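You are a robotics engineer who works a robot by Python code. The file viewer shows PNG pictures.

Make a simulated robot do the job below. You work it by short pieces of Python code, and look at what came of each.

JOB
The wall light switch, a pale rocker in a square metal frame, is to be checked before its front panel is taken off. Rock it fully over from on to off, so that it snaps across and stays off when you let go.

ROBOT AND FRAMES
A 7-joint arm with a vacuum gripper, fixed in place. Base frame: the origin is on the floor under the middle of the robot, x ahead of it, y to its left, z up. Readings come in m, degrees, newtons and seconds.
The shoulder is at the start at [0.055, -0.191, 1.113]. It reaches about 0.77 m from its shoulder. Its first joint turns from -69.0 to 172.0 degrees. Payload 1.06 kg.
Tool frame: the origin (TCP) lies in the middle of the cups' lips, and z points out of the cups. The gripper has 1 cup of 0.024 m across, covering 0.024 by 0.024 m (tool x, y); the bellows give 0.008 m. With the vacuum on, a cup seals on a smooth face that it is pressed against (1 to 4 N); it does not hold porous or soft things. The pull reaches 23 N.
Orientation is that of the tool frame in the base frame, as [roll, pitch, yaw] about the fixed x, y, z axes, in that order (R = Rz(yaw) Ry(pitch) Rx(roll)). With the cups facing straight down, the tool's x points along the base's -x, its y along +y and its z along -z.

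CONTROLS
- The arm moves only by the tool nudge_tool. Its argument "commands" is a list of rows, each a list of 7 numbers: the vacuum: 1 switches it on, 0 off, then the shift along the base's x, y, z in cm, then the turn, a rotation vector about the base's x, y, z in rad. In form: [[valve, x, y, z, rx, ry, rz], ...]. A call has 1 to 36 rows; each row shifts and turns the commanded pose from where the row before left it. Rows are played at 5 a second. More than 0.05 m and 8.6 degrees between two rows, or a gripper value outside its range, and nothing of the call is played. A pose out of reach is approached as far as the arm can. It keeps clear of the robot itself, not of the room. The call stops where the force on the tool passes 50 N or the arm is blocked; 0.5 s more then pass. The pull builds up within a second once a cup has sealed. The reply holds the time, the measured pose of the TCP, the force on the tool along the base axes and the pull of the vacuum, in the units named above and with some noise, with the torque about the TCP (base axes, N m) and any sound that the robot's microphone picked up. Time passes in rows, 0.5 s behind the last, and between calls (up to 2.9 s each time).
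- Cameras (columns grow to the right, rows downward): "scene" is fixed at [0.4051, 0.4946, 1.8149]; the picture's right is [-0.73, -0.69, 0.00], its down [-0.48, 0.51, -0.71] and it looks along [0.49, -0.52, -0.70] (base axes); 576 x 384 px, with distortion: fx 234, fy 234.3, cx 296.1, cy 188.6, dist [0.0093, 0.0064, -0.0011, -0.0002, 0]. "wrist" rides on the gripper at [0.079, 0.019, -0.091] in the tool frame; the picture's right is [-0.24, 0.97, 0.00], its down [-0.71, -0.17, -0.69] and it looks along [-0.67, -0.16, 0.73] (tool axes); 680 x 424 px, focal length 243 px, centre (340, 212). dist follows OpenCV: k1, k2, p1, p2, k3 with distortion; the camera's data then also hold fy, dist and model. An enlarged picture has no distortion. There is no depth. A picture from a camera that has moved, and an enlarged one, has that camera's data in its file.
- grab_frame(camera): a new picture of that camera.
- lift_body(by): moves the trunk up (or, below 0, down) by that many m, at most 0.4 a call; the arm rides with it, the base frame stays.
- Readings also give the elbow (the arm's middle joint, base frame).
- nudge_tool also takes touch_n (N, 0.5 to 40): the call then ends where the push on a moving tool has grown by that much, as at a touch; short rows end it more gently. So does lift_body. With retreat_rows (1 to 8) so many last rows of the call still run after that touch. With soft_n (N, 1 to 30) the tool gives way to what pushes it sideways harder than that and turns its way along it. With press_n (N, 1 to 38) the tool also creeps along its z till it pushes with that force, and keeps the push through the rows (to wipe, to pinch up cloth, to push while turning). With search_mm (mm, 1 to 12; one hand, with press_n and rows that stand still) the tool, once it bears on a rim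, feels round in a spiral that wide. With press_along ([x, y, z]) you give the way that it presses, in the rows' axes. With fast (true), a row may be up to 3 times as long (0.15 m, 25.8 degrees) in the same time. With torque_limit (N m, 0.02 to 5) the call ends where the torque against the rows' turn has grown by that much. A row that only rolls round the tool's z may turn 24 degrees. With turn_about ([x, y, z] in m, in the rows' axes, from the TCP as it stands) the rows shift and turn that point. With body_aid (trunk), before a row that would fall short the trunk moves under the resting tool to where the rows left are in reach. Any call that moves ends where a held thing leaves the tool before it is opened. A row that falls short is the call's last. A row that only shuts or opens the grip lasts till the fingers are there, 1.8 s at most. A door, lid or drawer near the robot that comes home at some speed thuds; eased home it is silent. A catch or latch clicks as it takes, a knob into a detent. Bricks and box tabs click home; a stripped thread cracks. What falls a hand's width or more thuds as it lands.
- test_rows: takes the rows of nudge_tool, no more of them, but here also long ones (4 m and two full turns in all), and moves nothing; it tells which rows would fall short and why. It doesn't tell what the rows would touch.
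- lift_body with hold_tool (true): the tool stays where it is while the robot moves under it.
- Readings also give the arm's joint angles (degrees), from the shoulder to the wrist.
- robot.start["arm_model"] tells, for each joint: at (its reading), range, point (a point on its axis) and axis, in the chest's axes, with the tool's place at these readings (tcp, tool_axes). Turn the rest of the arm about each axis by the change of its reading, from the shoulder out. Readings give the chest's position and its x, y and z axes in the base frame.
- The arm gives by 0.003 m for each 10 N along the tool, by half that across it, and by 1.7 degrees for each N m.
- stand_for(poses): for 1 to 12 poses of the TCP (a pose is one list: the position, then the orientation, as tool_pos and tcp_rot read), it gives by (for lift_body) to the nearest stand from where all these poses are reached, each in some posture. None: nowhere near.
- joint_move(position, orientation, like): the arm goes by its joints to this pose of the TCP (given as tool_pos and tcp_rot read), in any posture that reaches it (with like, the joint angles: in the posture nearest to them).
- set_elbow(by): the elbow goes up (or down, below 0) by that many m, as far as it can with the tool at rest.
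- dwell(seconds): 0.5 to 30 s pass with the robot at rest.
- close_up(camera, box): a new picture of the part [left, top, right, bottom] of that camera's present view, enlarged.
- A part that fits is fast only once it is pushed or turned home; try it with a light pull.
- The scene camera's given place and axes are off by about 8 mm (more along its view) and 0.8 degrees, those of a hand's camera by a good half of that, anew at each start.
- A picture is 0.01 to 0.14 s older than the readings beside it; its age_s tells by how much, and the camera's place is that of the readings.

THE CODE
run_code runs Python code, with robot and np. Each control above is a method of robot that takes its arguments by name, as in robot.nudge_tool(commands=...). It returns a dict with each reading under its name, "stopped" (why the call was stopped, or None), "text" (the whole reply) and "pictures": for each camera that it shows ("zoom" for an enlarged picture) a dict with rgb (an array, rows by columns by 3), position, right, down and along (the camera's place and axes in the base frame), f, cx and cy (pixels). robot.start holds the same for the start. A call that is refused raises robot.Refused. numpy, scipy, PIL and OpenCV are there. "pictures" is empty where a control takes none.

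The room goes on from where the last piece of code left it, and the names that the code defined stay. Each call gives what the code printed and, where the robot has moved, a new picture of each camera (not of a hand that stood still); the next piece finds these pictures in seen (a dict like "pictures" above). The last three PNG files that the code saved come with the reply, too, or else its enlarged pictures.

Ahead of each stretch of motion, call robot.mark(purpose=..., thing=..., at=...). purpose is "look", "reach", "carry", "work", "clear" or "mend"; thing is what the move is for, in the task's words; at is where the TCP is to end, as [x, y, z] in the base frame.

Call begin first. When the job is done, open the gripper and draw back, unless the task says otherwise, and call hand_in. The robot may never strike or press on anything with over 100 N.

Request:
begin()

```text
The code runs in /workdir/runs/start0.
clock: 0.0
tool_pos: [0.2458, -0.2328, 1.3078]
tcp_rot: [179.9, 0.1, -179.9]
wrist_force: [0.4, -0.3, -0.1]
wrist_torque: [0.0, -0.01, 0.03]
pull: 0.0
joint angles: [31.9, 139.0, 30.7, 91.4, -32.9, 115.2, -153.7]
elbow: [0.0464, -0.3785, 1.3511]
trunk travel left (down, up): [-0.405, 0.087]
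chest position: [0.0361, -0.0008, 1.1209]
chest axes: [[0.9111, 0.0004, -0.4121], [-0.0004, 1.0, 0.0], [0.4121, 0.0002, 0.9111]]
at 0 s; pictures: scene, wrist
```

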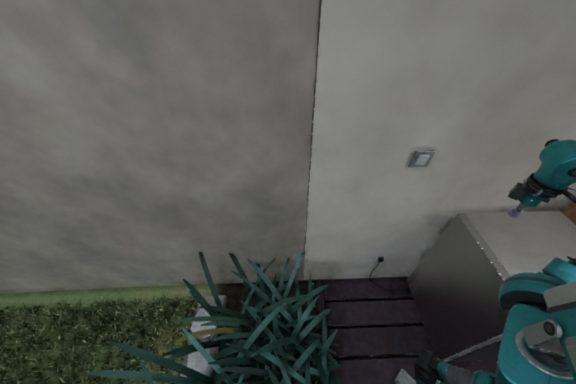

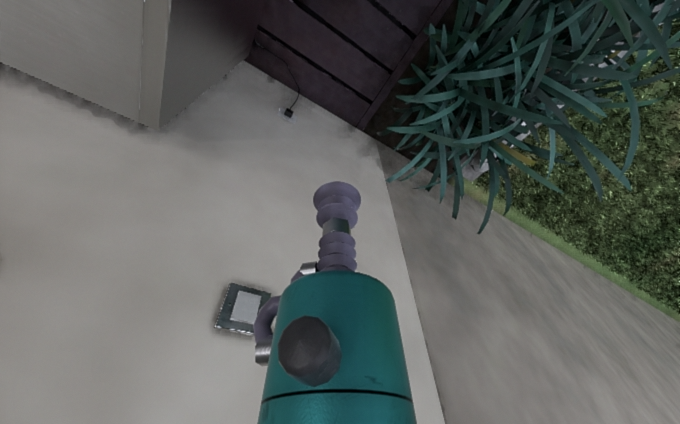

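```python
from PIL import Image
print(robot.start.keys())
for k,v in robot.start['pictures'].items():
    print(k,{a:b for a,b in v.items() if a!='rgb'})
print(robot.start['arm_model'])
a=robot.close_up(camera='scene',box=[390,138,454,180])
b=robot.close_up(camera='wrist',box=[190,270,300,345])
for r in (a,b):
    print(r['text'])
    for k,v in r['pictures'].items():
        print(k,v['rgb'].shape,{a:b for a,b in v.items() if a!='rgb'})
```

```text
dict_keys(['stopped', 'text', 'clock', 'tool_pos', 'tcp_rot', 'wrist_force', 'wrist_torque', 'pull', 'joint angles', 'elbow', 'trunk travel left (down, up)', 'chest position', 'chest axes', 'pictures', 'arm_model'])
scene {'position': array([0.4051, 0.4946, 1.8149]), 'right': array([-0.7277, -0.6859,  0.    ]), 'down': array([-0.482 ,  0.5113, -0.7115]), 'along': array([ 0.4881, -0.5178, -0.7026]), 'f': 234.0, 'cx': 296.1, 'cy': 188.6, 'fy': 234.3, 'dist': array([ 0.0093,  0.0064, -0.0011, -0.0002,  0.    ]), 'model': 'radial', 'age_s': 0.112}
wrist {'position': array([ 0.1673, -0.2125,  1.399 ]), 'right': array([ 2.329e-01,  9.725e-01, -1.000e-04]), 'down': array([ 0.7075, -0.1694,  0.6861]), 'along': array([ 0.6672, -0.1598, -0.7276]), 'f': 242.8, 'cx': 340.0, 'cy': 212.0, 'age_s': 0.033}
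{'at': [31.86, 139.01, 30.68, 91.44, -32.95, 115.16, -153.69], 'range': [[-66.0, 170.0], [-23.0, 147.0], [-147.0, 147.0], [2.0, 144.0], [-164.0, 164.0], [-115.0, 115.0], [-172.0, 172.0]], 'point': [[0.02, -0.1244, 0.0], [0.02, -0.1914, 0.0], [-0.016, -0.2508, 0.058], [-0.0842, -0.3782, 0.2146], [-0.0451, -0.361, 0.2978], [0.0376, -0.2318, 0.4236], [0.0603, -0.2317, 0.3735]], 'axis': [[0.0, -1.0, 0.0], [-0.8494, 0.0, -0.5278], [-0.3984, -0.6559, 0.6411], [-0.7311, 0.6492, 0.2099], [0.5637, 0.4014, 0.7218], [-0.4045, 0.8962, -0.1825], [0.4121, 0.0004, -0.9111]], 'slides': [False, False, False, False, False, False, False], 'tcp': [0.1131, -0.2317, 0.2569], 'tool_axes': [[-0.9111, -0.0006, -0.4121], [-0.0007, 1.0, 0.0002], [0.4121, 0.0004, -0.9111]]}
9.08 times; it has an f, cx and cy of its own
zoom (384, 576, 3) {'position': array([0.4051, 0.4946, 1.8149]), 'right': array([-0.7277, -0.6859,  0.    ]), 'down': array([-0.482 ,  0.5113, -0.7115]), 'along': array([ 0.4881, -0.5178, -0.7026]), 'f': 2123.8, 'cx': -850.2, 'cy': 458.6, 'age_s': 0.112}
5.65 times; it has an f, cx and cy of its own
zoom (424, 680, 3) {'position': array([ 0.1673, -0.2125,  1.399 ]), 'right': array([ 2.329e-01,  9.725e-01, -1.000e-04]), 'down': array([ 0.7075, -0.1694,  0.6861]), 'along': array([ 0.6672, -0.1598, -0.7276]), 'f': 1372.6, 'cx': 877.1, 'cy': -327.9, 'age_s': 0.033}
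at 0 s; pictures: 002_zoom.png, 003_zoom.png
```

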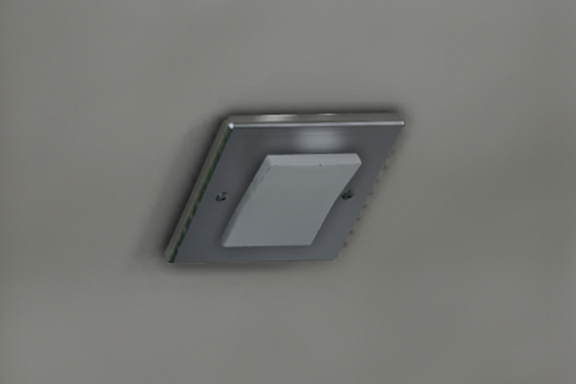

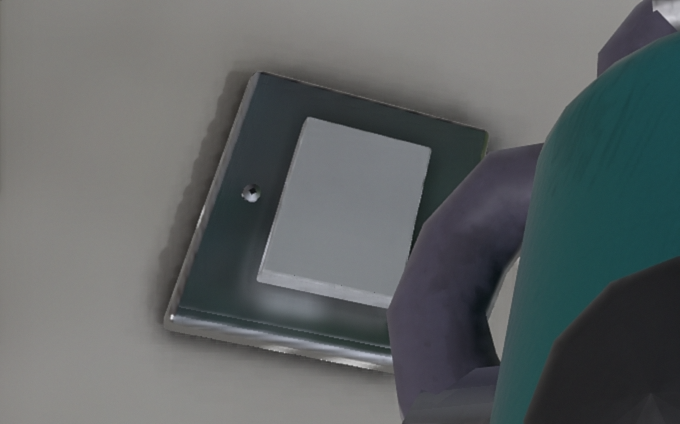

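```python
S=a['pictures']['zoom'];W=b['pictures']['zoom']
def ray(c,u,v):
    d=c['along']+c['right']*(u-c['cx'])/c['f']+c['down']*(v-c['cy'])/c.get('fy',c['f'])
    return np.array(c['position']),d/np.linalg.norm(d)
def tri(*rs):
    A=np.zeros((3,3));B=np.zeros(3)
    for o,d in rs:
        M=np.eye(3)-np.outer(d,d);A+=M;B+=M@o
    p=np.linalg.solve(A,B)
    return p,[np.linalg.norm(np.cross(p-o,d)) for o,d in rs]
pts={'pTR':((405,124),(170,318)),'pBR':((337,260),(260,72)),'pBL':((172,263),(489,131)),
'rTR':((361,163),(260,268)),'rBR':((310,244),(308,118)),'rBL':((224,246),(431,148)),'screwR':((347,195),(251,193))}
np.set_printoptions(precision=4,suppress=True)
P={}
for k,(s,w) in pts.items():
    P[k],e=tri(ray(S,*s),ray(W,*w));print(k,P[k],np.round(e,4))
for i,j in(('pBL','pBR'),('pTR','pBR'),('rBL','rBR'),('rTR','rBR')):
    d=P[i]-P[j];print(i,j,d,np.linalg.norm(d),np.degrees(np.arctan2(d[1],d[0])))
# horizontal edges
def hdir(c,p,q):
    n=np.cross(ray(c,*p)[1],ray(c,*q)[1]);d=np.cross(n,[0,0,1]);return np.degrees(np.arctan2(d[1],d[0]))%180
print(hdir(S,(230,126),(405,123)),hdir(S,(172,263),(337,260)),hdir(W,(260,72),(489,131)))
s0=robot.start['pictures']['scene'];w0=robot.start['pictures']['wrist']
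print(hdir(s0,(305,280),(408,277)),hdir(w0,(246,61),(362,130)))
for c,p in((s0,(305,280)),(s0,(408,277)),(w0,(246,61)),(w0,(362,130))):
    o,d=ray(c,*p);print(o-d*o[2]/d[2])
Image.fromarray(s0['rgb']).resize((1728,1152),Image.LANCZOS).save('s.png')
```

```text
pTR [ 0.5404 -0.5233  1.2227] [0.0057 0.0057]
pBR [ 0.541  -0.5246  1.1378] [0.005 0.005]
pBL [ 0.6007 -0.4647  1.1373] [0.0043 0.0043]
rTR [ 0.5475 -0.503   1.2067] [0.0052 0.0052]
rBR [ 0.5531 -0.5081  1.1512] [0.0051 0.0051]
rBL [ 0.5837 -0.4764  1.1511] [0.0046 0.0046]
screwR [ 0.5489 -0.517   1.1793] [0.0054 0.0054]
pBL pBR [ 0.0596  0.0599 -0.0005] 0.08449327916811991 45.123624267607326
pTR pBR [-0.0007  0.0013  0.0848] 0.08483251209890502 118.40491303330928
rBL rBR [ 0.0305  0.0317 -0.    ] 0.044016862862152915 46.103465572355304
rTR rBR [-0.0057  0.0051  0.0555] 0.05602850152789953 138.10674227643315
44.95000742409768 44.925197903728765 46.650893364743496
45.00480710394097 45.6941138991879
[ 0.9095 -0.1432  0.    ]
[ 0.3271 -0.7257  0.    ]
[ 0.3334 -0.7348  0.    ]
[ 0.8226 -0.2336  0.    ]
at 0 s; pictures: s.png
```

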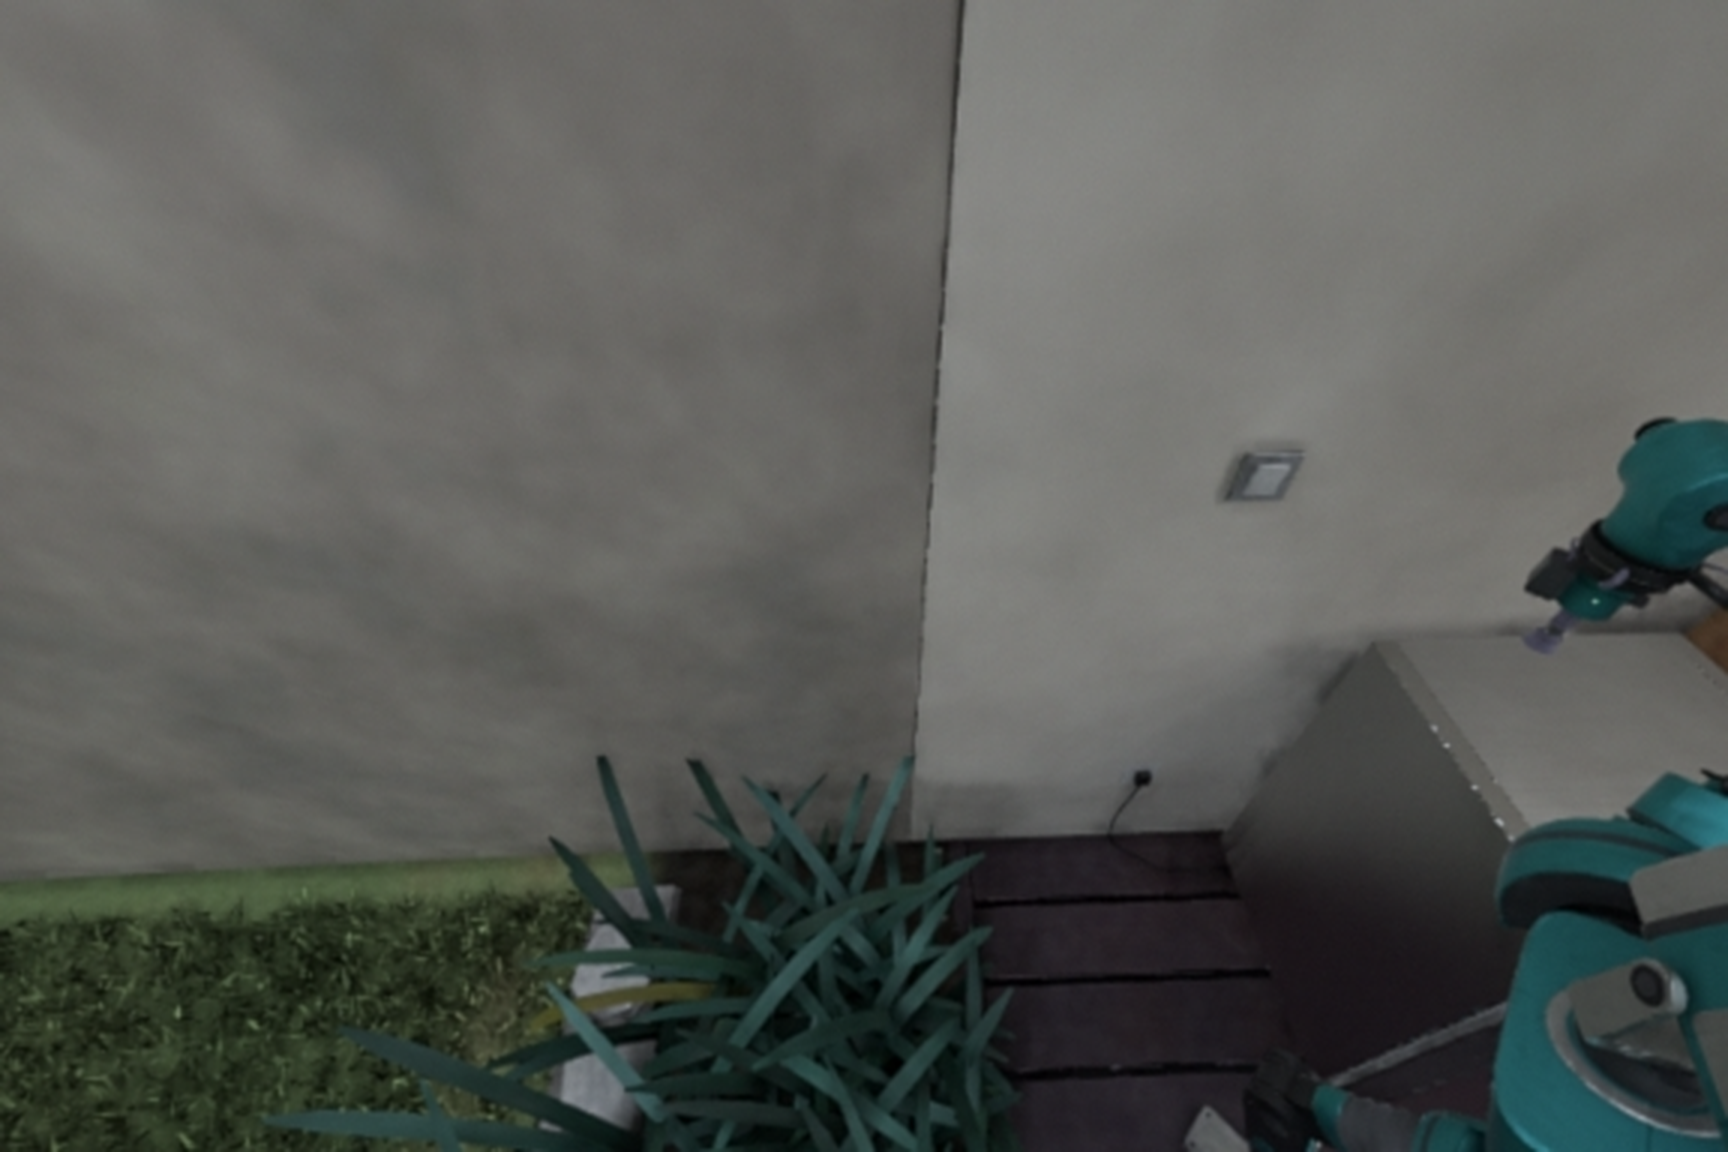

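```python
from scipy.spatial.transform import Rotation as Rot
ang=np.radians(45.2)
t=np.array([np.cos(ang),np.sin(ang),0]);n=np.array([np.sin(ang),-np.cos(ang),0]);up=np.array([0,0,1.])
p0=np.array(robot.start['tool_pos']);R0=Rot.from_euler('xyz',robot.start['tcp_rot'],degrees=True)
top=P['rTR']+t*0.022
goal=np.array([top[0],top[1],1.199])-n*0.06
def rows_to(p0,R0,p1,R1,N):
    s=np.linspace(0,1,N+1);s=(1-np.cos(np.pi*s))/2
    rv=(R1*R0.inv()).as_rotvec()
    return [[0,*map(float,(p1-p0)*100*d),*map(float,rv*d)] for d in np.diff(s)]
print(goal)
cand={}
for roll in (0,20,45,70):
    r=np.radians(roll);x=-np.cos(r)*up-np.sin(r)*t
    R1=Rot.from_matrix(np.c_[x,np.cross(n,x),n])
    rows=rows_to(p0,R0,goal,R1,19);cand[roll]=(R1,rows)
    print(roll,np.degrees((R1*R0.inv()).magnitude()),robot.test_rows(commands=rows)['text'])
# cabinet top corner
print(tri(ray(s0,459,214),ray(w0,160,128)))
```

```text
[ 0.5204 -0.4451  1.199 ]
0 98.33478212484503 every row is in reach
20 92.63401100389314 every row is in reach
45 90.00000741014455 every row is in reach
70 92.73611521169384 every row is in reach
(array([ 0.3156, -0.702 ,  0.8232]), [np.float64(0.000996825882071226), np.float64(0.00099682588207149)])
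at 0 s; pictures: scene, wrist
```

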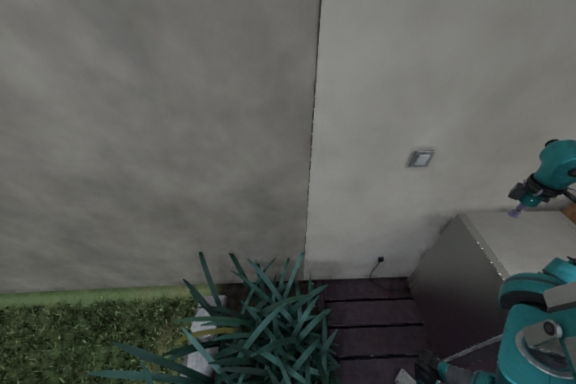

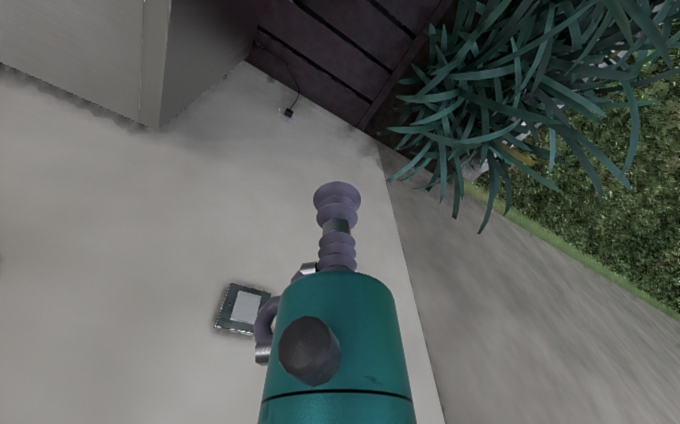

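```python
R1,rows=cand[45]
robot.mark(purpose='reach',thing='wall light switch rocker',at=goal.tolist())
r=robot.nudge_tool(commands=rows)
print(r['text'])
```

```text
clock: 4.3
tool_pos: [0.5192, -0.4441, 1.1991]
tcp_rot: [-90.3, 45.0, -135.1]
wrist_force: [-0.2, 0.2, 0.2]
wrist_torque: [0.01, -0.03, 0.0]
pull: 0.1
joint angles: [6.8, 133.4, 19.0, 107.1, -145.7, 71.7, -119.9]
elbow: [0.1449, -0.4022, 1.3076]
joints allow a turn about the tool's z of: [320.0, -60.0]
trunk travel left (down, up): [-0.405, 0.087]
chest position: [0.0361, -0.0008, 1.121]
chest axes: [[0.9112, 0.0, -0.412], [0.0, 1.0, 0.0], [0.412, 0.0, 0.9112]]
at 4 s; pictures: scene, wrist
```

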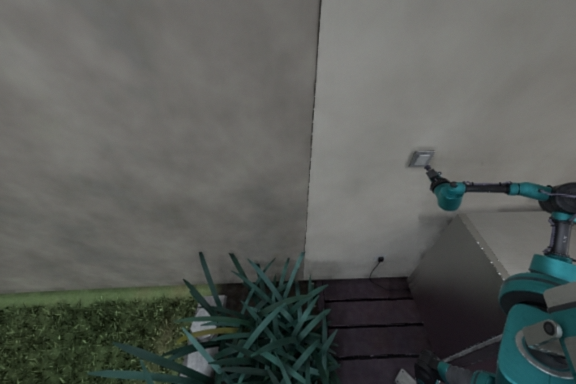

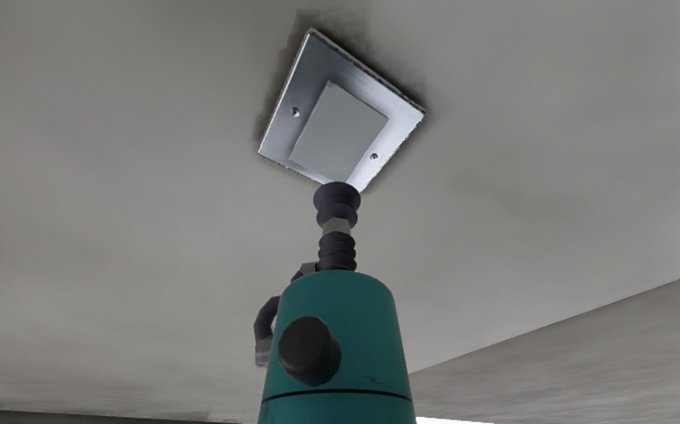

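```python
c=robot.close_up(camera='wrist',box=[200,20,480,205]);W2=c['pictures']['zoom']
d=robot.close_up(camera='scene',box=[385,135,460,185]);S2=d['pictures']['zoom']
for v in (W2,S2):print({a:b for a,b in v.items() if a!='rgb'})
Image.fromarray(W2['rgb']).resize((1360,848),Image.LANCZOS).save('w2.png')
Image.fromarray(S2['rgb']).resize((1152,768),Image.LANCZOS).save('s2.png')
def proj(c,p):
    q=np.array(p)-c['position'];z=q@c['along'];return np.array([c['cx']+c['f']*(q@c['right'])/z,c['cy']+c['f']*(q@c['down'])/z])
for k in P:print(k,2*proj(W2,P[k]))
print(2*proj(S2,r['tool_pos']),proj(seen['wrist'],r['tool_pos']))
```

```text
{'position': array([ 0.425 , -0.4094,  1.131 ]), 'right': array([ 0.6024,  0.6046, -0.5211]), 'down': array([-0.2151,  0.7517,  0.6234]), 'along': array([ 0.7686, -0.2634,  0.5829]), 'f': 556.5, 'cx': 340.0, 'cy': 440.0, 'age_s': 0.053}
{'position': array([0.4051, 0.4946, 1.8149]), 'right': array([-0.7277, -0.6859,  0.    ]), 'down': array([-0.482 ,  0.5113, -0.7115]), 'along': array([ 0.4881, -0.5178, -0.7026]), 'f': 1802.1, 'cx': -681.5, 'cy': 410.7, 'age_s': 0.099}
pTR [375.1714 535.3136]
pBR [650.3908 -86.6011]
pBL [1181.6514  332.5441]
rTR [528.0363 541.5155]
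rBR [737.3756 151.431 ]
rBL [1007.9667  351.0916]
screwR [565.57   312.1153]
[711.4004 463.3081] [340.5598 204.2038]
at 4 s; pictures: w2.png, s2.png
```

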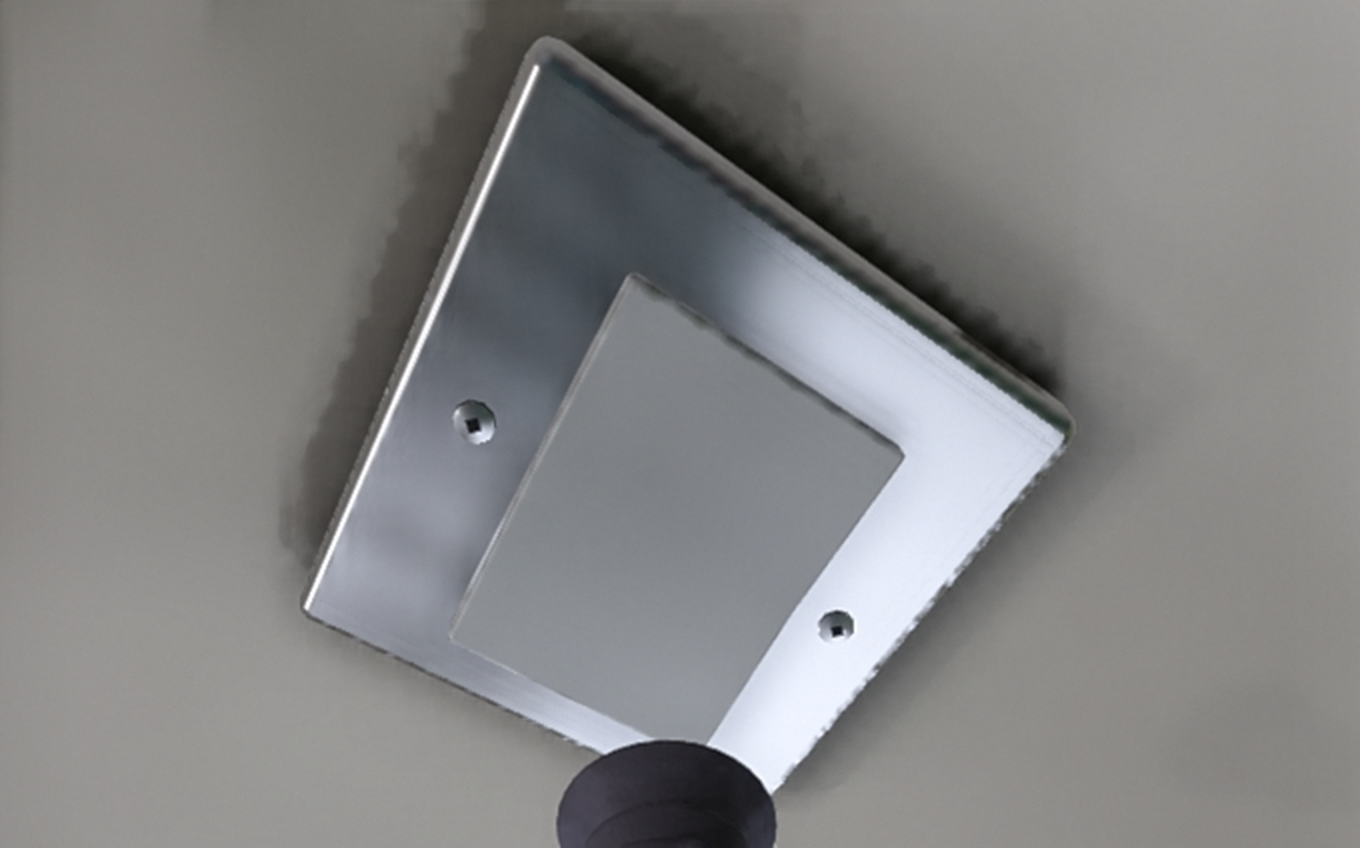

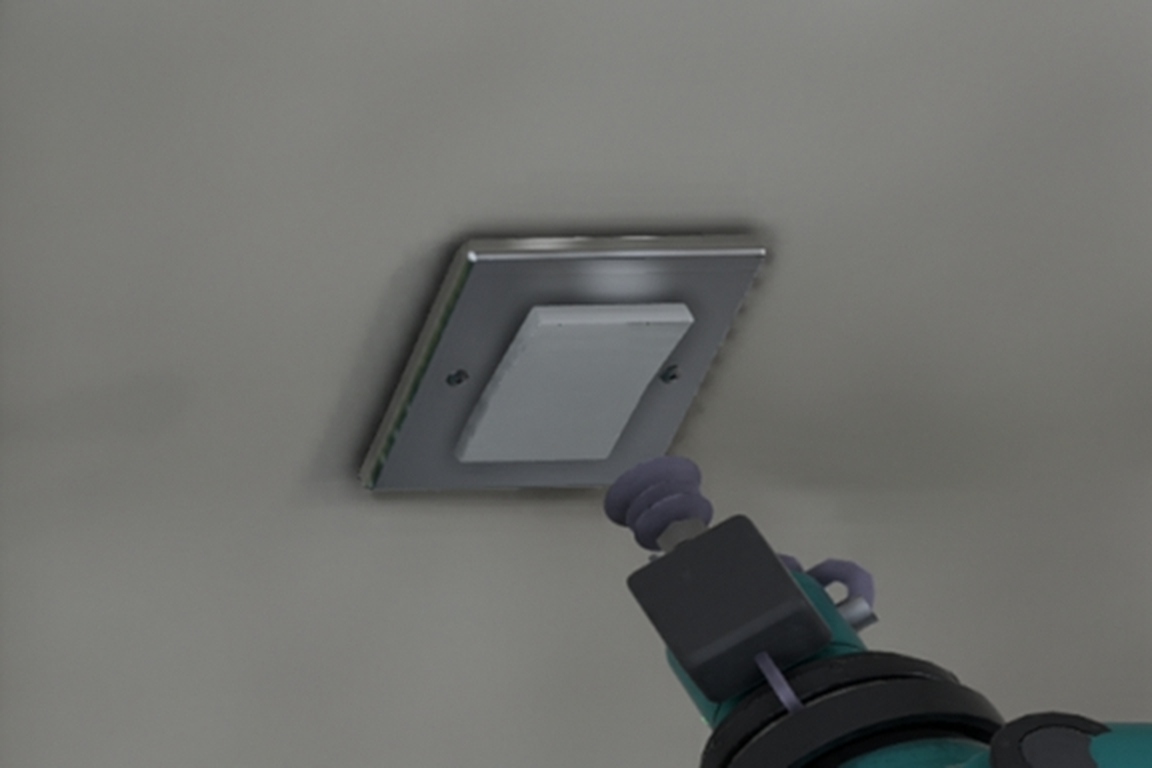

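```python
from scipy.optimize import least_squares
p1=np.array(r['tool_pos']);R1m=Rot.from_euler('xyz',r['tcp_rot'],degrees=True)
def pj(c,p,e):
    M=np.c_[c['right'],c['down'],c['along']]
    q=Rot.from_rotvec(e[3:]).apply(M.T@(np.array(p)-c['position'])-e[:3])
    return np.array([c['cx']+c['f']*q[0]/q[2],c['cy']+c['f']*q[1]/q[2]])
def model(x):
    C=x[:3];an=x[3];hp,sw,sh,rw,zt,zb,ht,hb=x[4:12]
    t=np.array([np.cos(an),np.sin(an),0]);n=np.array([np.sin(an),-np.cos(an),0])
    f=lambda a,b,h:C+a*t+b*up-h*n
    return dict(pTR=f(-hp,hp,0),pTL=f(hp,hp,0),pBR=f(-hp,-hp,0),pBL=f(hp,-hp,0),screwR=f(-sw,0,sh),screwL=f(sw,0,sh),
      rTR=f(-rw,zt,ht),rTL=f(rw,zt,ht),rBR=f(-rw,-zb,hb),rBL=f(rw,-zb,hb),tcp=p1),t,n
oS={k:v[0] for k,v in pts.items()};oS.update(pTL=(230,125),screwL=(222,198),rTL=(272,166))
oW={k:v[1] for k,v in pts.items()}
h=lambda D:{k:(v[0]/2,v[1]/2) for k,v in D.items()}
oW2=h(dict(pTR=(305,614),pBR=(542,50),pBL=(1072,434),rTR=(452,638),rBR=(634,278),rBL=(904,458),screwR=(473,425),screwL=(837,630),tcp=(666.5,824)))
oS2=h(dict(pTL=(470,256),pTR=(768,252),pBL=(372,490),rTL=(540,324),rTR=(693,321),rBL=(461,461),rBR=(607,458),screwL=(458,378),screwR=(671,375),tcp=(652,491)))
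def res(x):
    M,_,_=model(x);es=x[12:18];ew=x[18:24];o=[]
    for c,ob,e in((S,oS,es),(S2,oS2,es),(W,oW,ew),(W2,oW2,ew)):
        for k,uv in ob.items():o+=list((pj(c,M[k],e)-uv)/(2 if k[0]=='p' else 1.2))
    o+=list(es[:3]/.008)+list(es[3:]/.012)+list(ew[:3]/.004)+list(ew[3:]/.007)
    return np.array(o)
x0=np.r_[0.571,-0.494,1.18,ang,.042,.03,.001,.022,.027,.028,.01,.003,np.zeros(12)]
sol=least_squares(res,x0,x_scale=0.01);x=sol.x
sd=np.sqrt(np.diag(np.linalg.inv(sol.jac.T@sol.jac)))
print(x,sd,np.degrees(x[3]),np.sqrt(np.mean(sol.fun**2)),sep='\n')
M,t,n=model(x);C=x[:3]
print('tcp rel. centre (left, up, out):',(p1-C)@t,(p1-C)@up,-(p1-C)@n)
for k in oW:
    print(k,M[k],tri(ray(W,*oW[k]),ray(W2,*oW2[k])))
```

```text
[ 0.5593 -0.4887  1.1937  0.7916  0.0415  0.0309  0.0011  0.0215  0.0264
  0.0277  0.0113  0.0042  0.0049 -0.0006 -0.0025 -0.0069 -0.0075 -0.0005
  0.0019  0.0024 -0.004  -0.0003  0.0002 -0.0048]
[0.0006 0.0006 0.0006 0.0068 0.0003 0.0002 0.0005 0.0002 0.0003 0.0003
 0.0005 0.0005 0.0058 0.006  0.0061 0.0055 0.0047 0.005  0.0004 0.0005
 0.0011 0.0027 0.0022 0.0027]
45.35262349389711
0.4905630590615489
tcp rel. centre (left, up, out): 0.00355122232651379 0.005405238203430418 0.05990942325459974
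pTR [ 0.5302 -0.5182  1.2352] (array([ 0.5283, -0.5169,  1.2328]), [np.float64(0.0005334049456309214), np.float64(0.0005334049456310117)])
pBR [ 0.5302 -0.5182  1.1522] (array([ 0.5258, -0.5147,  1.1526]), [np.float64(0.0005437489132235904), np.float64(0.0005437489132237479)])
pBL [ 0.5885 -0.4592  1.1522] (array([ 0.5828, -0.4589,  1.1522]), [np.float64(0.00250466702830251), np.float64(0.0025046670283023677)])
rTR [ 0.5361 -0.4961  1.2201] (array([ 0.5337, -0.4954,  1.2179]), [np.float64(0.00034818705954821707), np.float64(0.0003481870595483469)])
rBR [ 0.5412 -0.5011  1.166 ] (array([ 0.5369, -0.4988,  1.1656]), [np.float64(0.0007672350797635585), np.float64(0.000767235079763706)])
rBL [ 0.5715 -0.4704  1.166 ] (array([ 0.5661, -0.4694,  1.1655]), [np.float64(0.0018472987398279283), np.float64(0.001847298739828119)])
screwR [ 0.5368 -0.5099  1.1937] (array([ 0.5333, -0.5079,  1.1926]), [np.float64(0.0006281256626986128), np.float64(0.000628125662698425)])
at 4 s; pictures: none, as the robot has not moved
```

```python
pre=C+0.020*up-0.022*n
dv=pre-p1;dn=dv@n;lat=dv-dn*n
fl=[.2,.35,.3,.15,0];fn=[.12,.22,.26,.23,.17]
rows=[[0,*map(float,100*(lat*a_+dn*n*b_)),0,0,0] for a_,b_ in zip(fl,fn)]
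robot.mark(purpose='reach',thing='raised top half of the rocker',at=pre.tolist())
r2=robot.nudge_tool(commands=rows);print(r2['tool_pos'],r2['wrist_force'],r2['stopped'])
if np.linalg.norm(r2['wrist_force'])<1.5:
    steps=[.3,.3,.3]+[.15]*12
    robot.mark(purpose='work',thing='wall light switch rocker',at=(C+0.020*up).tolist())
    r3=robot.nudge_tool(commands=[[0,*map(float,n*s),0,0,0] for s in steps],touch_n=8)
    print(r3['text']);q=np.array(r3['tool_pos'])-C;print(q@t,q@up,-q@n)
    robot.close_up(camera='wrist',box=[200,50,480,280]);robot.close_up(camera='scene',box=[385,135,460,185])
```

```text
[0.545, -0.4734, 1.214] [0.0, -0.3, -1.0] None
clock: 9.4
tool_pos: [0.5609, -0.4885, 1.215]
tcp_rot: [-90.4, 45.0, -135.1]
wrist_force: [-3.9, 2.9, 2.3]
wrist_torque: [0.01, 0.05, 0.03]
pull: 0.0
joint angles: [1.1, 134.1, 19.7, 91.2, -145.0, 60.0, -124.4]
elbow: [0.1649, -0.4025, 1.3005]
joints allow a turn about the tool's z of: [330.0, -60.0]
trunk travel left (down, up): [-0.405, 0.087]
chest position: [0.036, 0.0003, 1.1204]
chest axes: [[0.9115, -0.0002, -0.4114], [0.0, 1.0, -0.0005], [0.4114, 0.0005, 0.9115]]
heard: click
stopped in row 15: the force on the tool changed by as much as was asked; the commanded pose now lies on the row's line, as far along as the tool got
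0.0012673785168576903 0.021305238203430443 -0.0009595676804658049
at 9 s; pictures: scene, wrist, 015_zoom.png, 016_zoom.png
```

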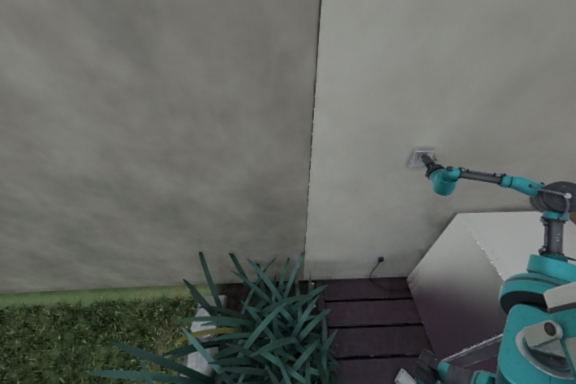

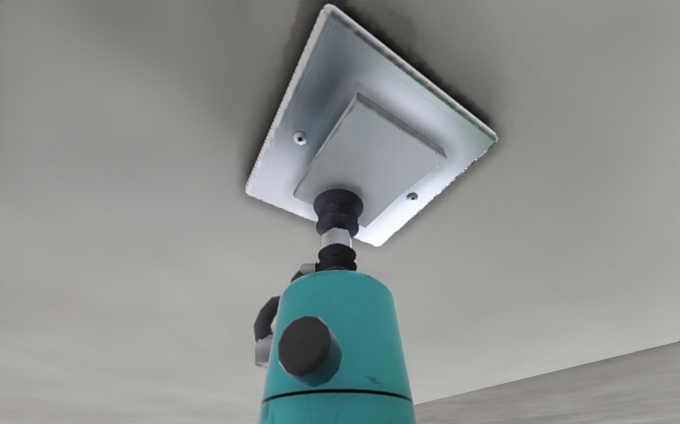

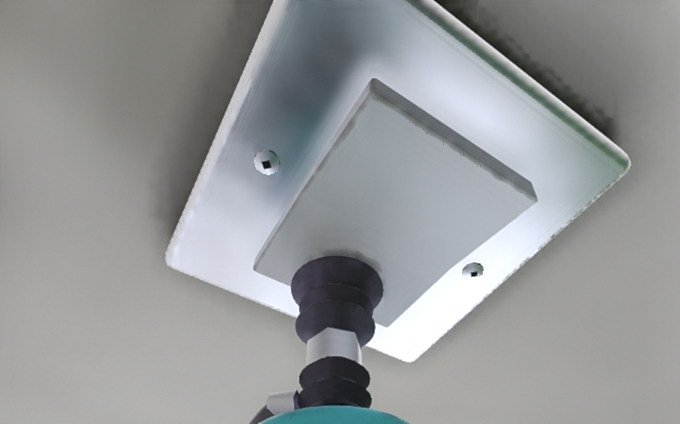

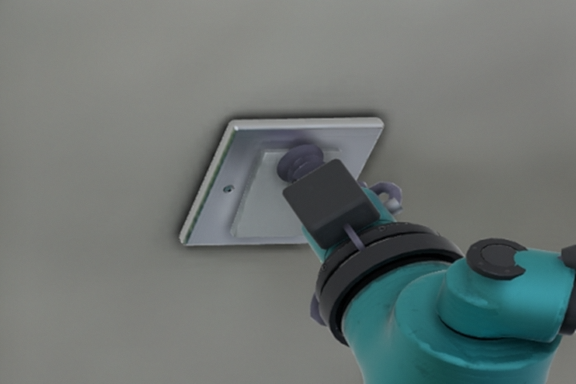

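```python
steps=[.6,1.5,2.5,3,2.5,1.4,.5]
end=np.array(r3['tool_pos'])-n*sum(steps)/100
robot.mark(purpose='clear',thing='wall light switch rocker',at=end.tolist())
r4=robot.nudge_tool(commands=[[0,*map(float,-n*s),0,0,0] for s in steps]);print(r4['text'])
W3=robot.close_up(camera='wrist',box=[250,30,430,160])['pictures']['zoom'];S3=robot.close_up(camera='scene',box=[390,138,454,180])['pictures']['zoom']
Image.fromarray(np.hstack([S['rgb'],S3['rgb']])).save('cmp.png');Image.fromarray(W3['rgb']).save('w3.png')
```

```text
clock: 11.1
tool_pos: [0.4754, -0.4046, 1.2151]
tcp_rot: [-90.3, 45.0, -135.1]
wrist_force: [-0.2, 0.3, -1.0]
wrist_torque: [0.02, 0.01, -0.05]
pull: 0.0
joint angles: [14.7, 133.8, 20.1, 117.8, -140.9, 79.5, -120.9]
elbow: [0.1172, -0.4001, 1.3203]
joints allow a turn about the tool's z of: [330.0, -60.0]
trunk travel left (down, up): [-0.405, 0.087]
chest position: [0.0358, 0.0005, 1.1214]
chest axes: [[0.9111, 0.0, -0.4123], [0.0, 1.0, 0.0], [0.4123, 0.0, 0.9111]]
at 11 s; pictures: scene, wrist, cmp.png, w3.png
```

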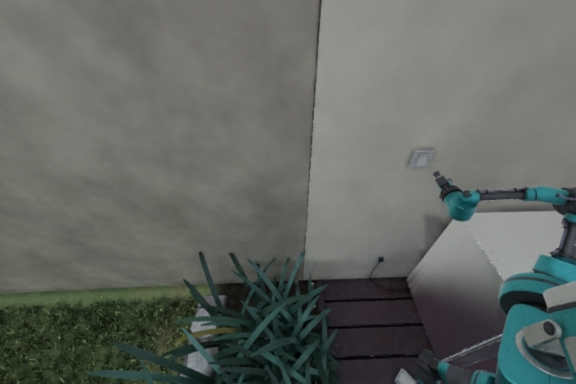

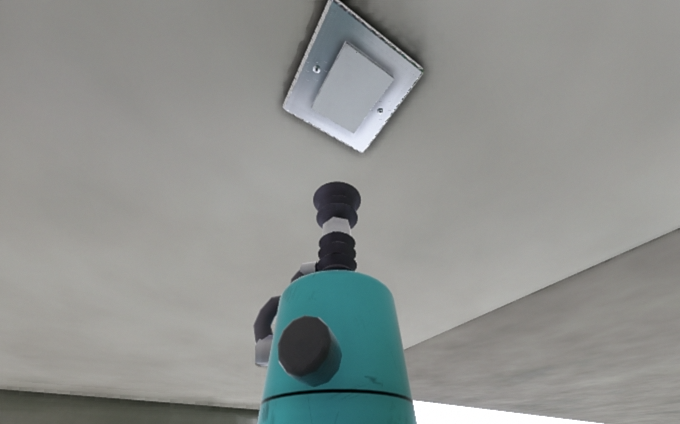

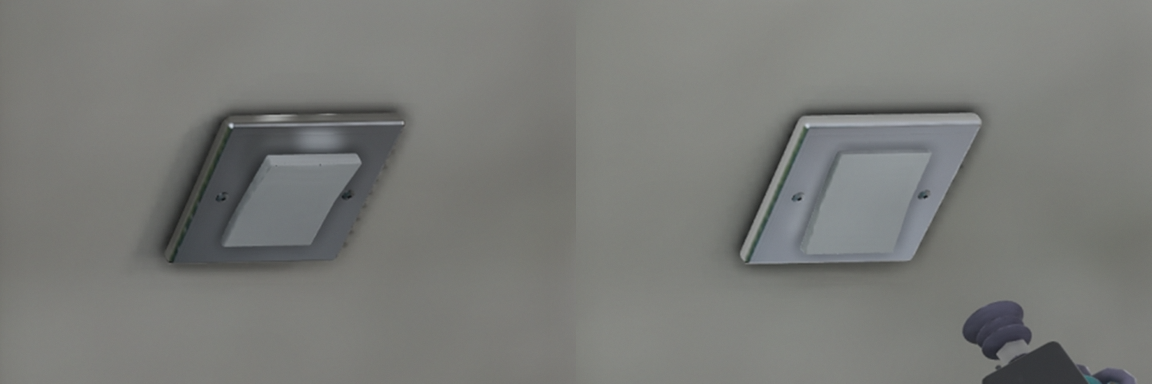

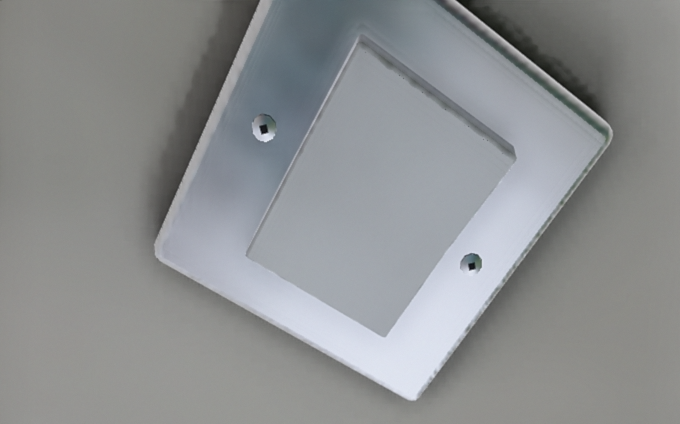

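```python
xm=x.copy();xm[8:12]=x[[9,8,11,10]];Mm,_,_=model(xm)
obs=dict(rTL=(840-576,154),rTR=(931-576,152),rBL=(807-576,254),rBR=(895-576,252))
for k in obs:print(k,'start',pj(S3,M[k],x[12:18]).round(1),'fully over',pj(S3,Mm[k],x[12:18]).round(1),'seen',obs[k])
```

```text
rTL start [271.3 165.4] fully over [266.  154.2] seen (264, 154)
rTR start [360.9 163.5] fully over [355.2 152.4] seen (355, 152)
rBL start [224.1 246.3] fully over [230.9 253.3] seen (231, 254)
rBR start [310.1 244.4] fully over [317.4 251.4] seen (319, 252)
at 11 s; pictures: none, as the robot has not moved
```

Request:
hand_in()

```text
Handed in.
```

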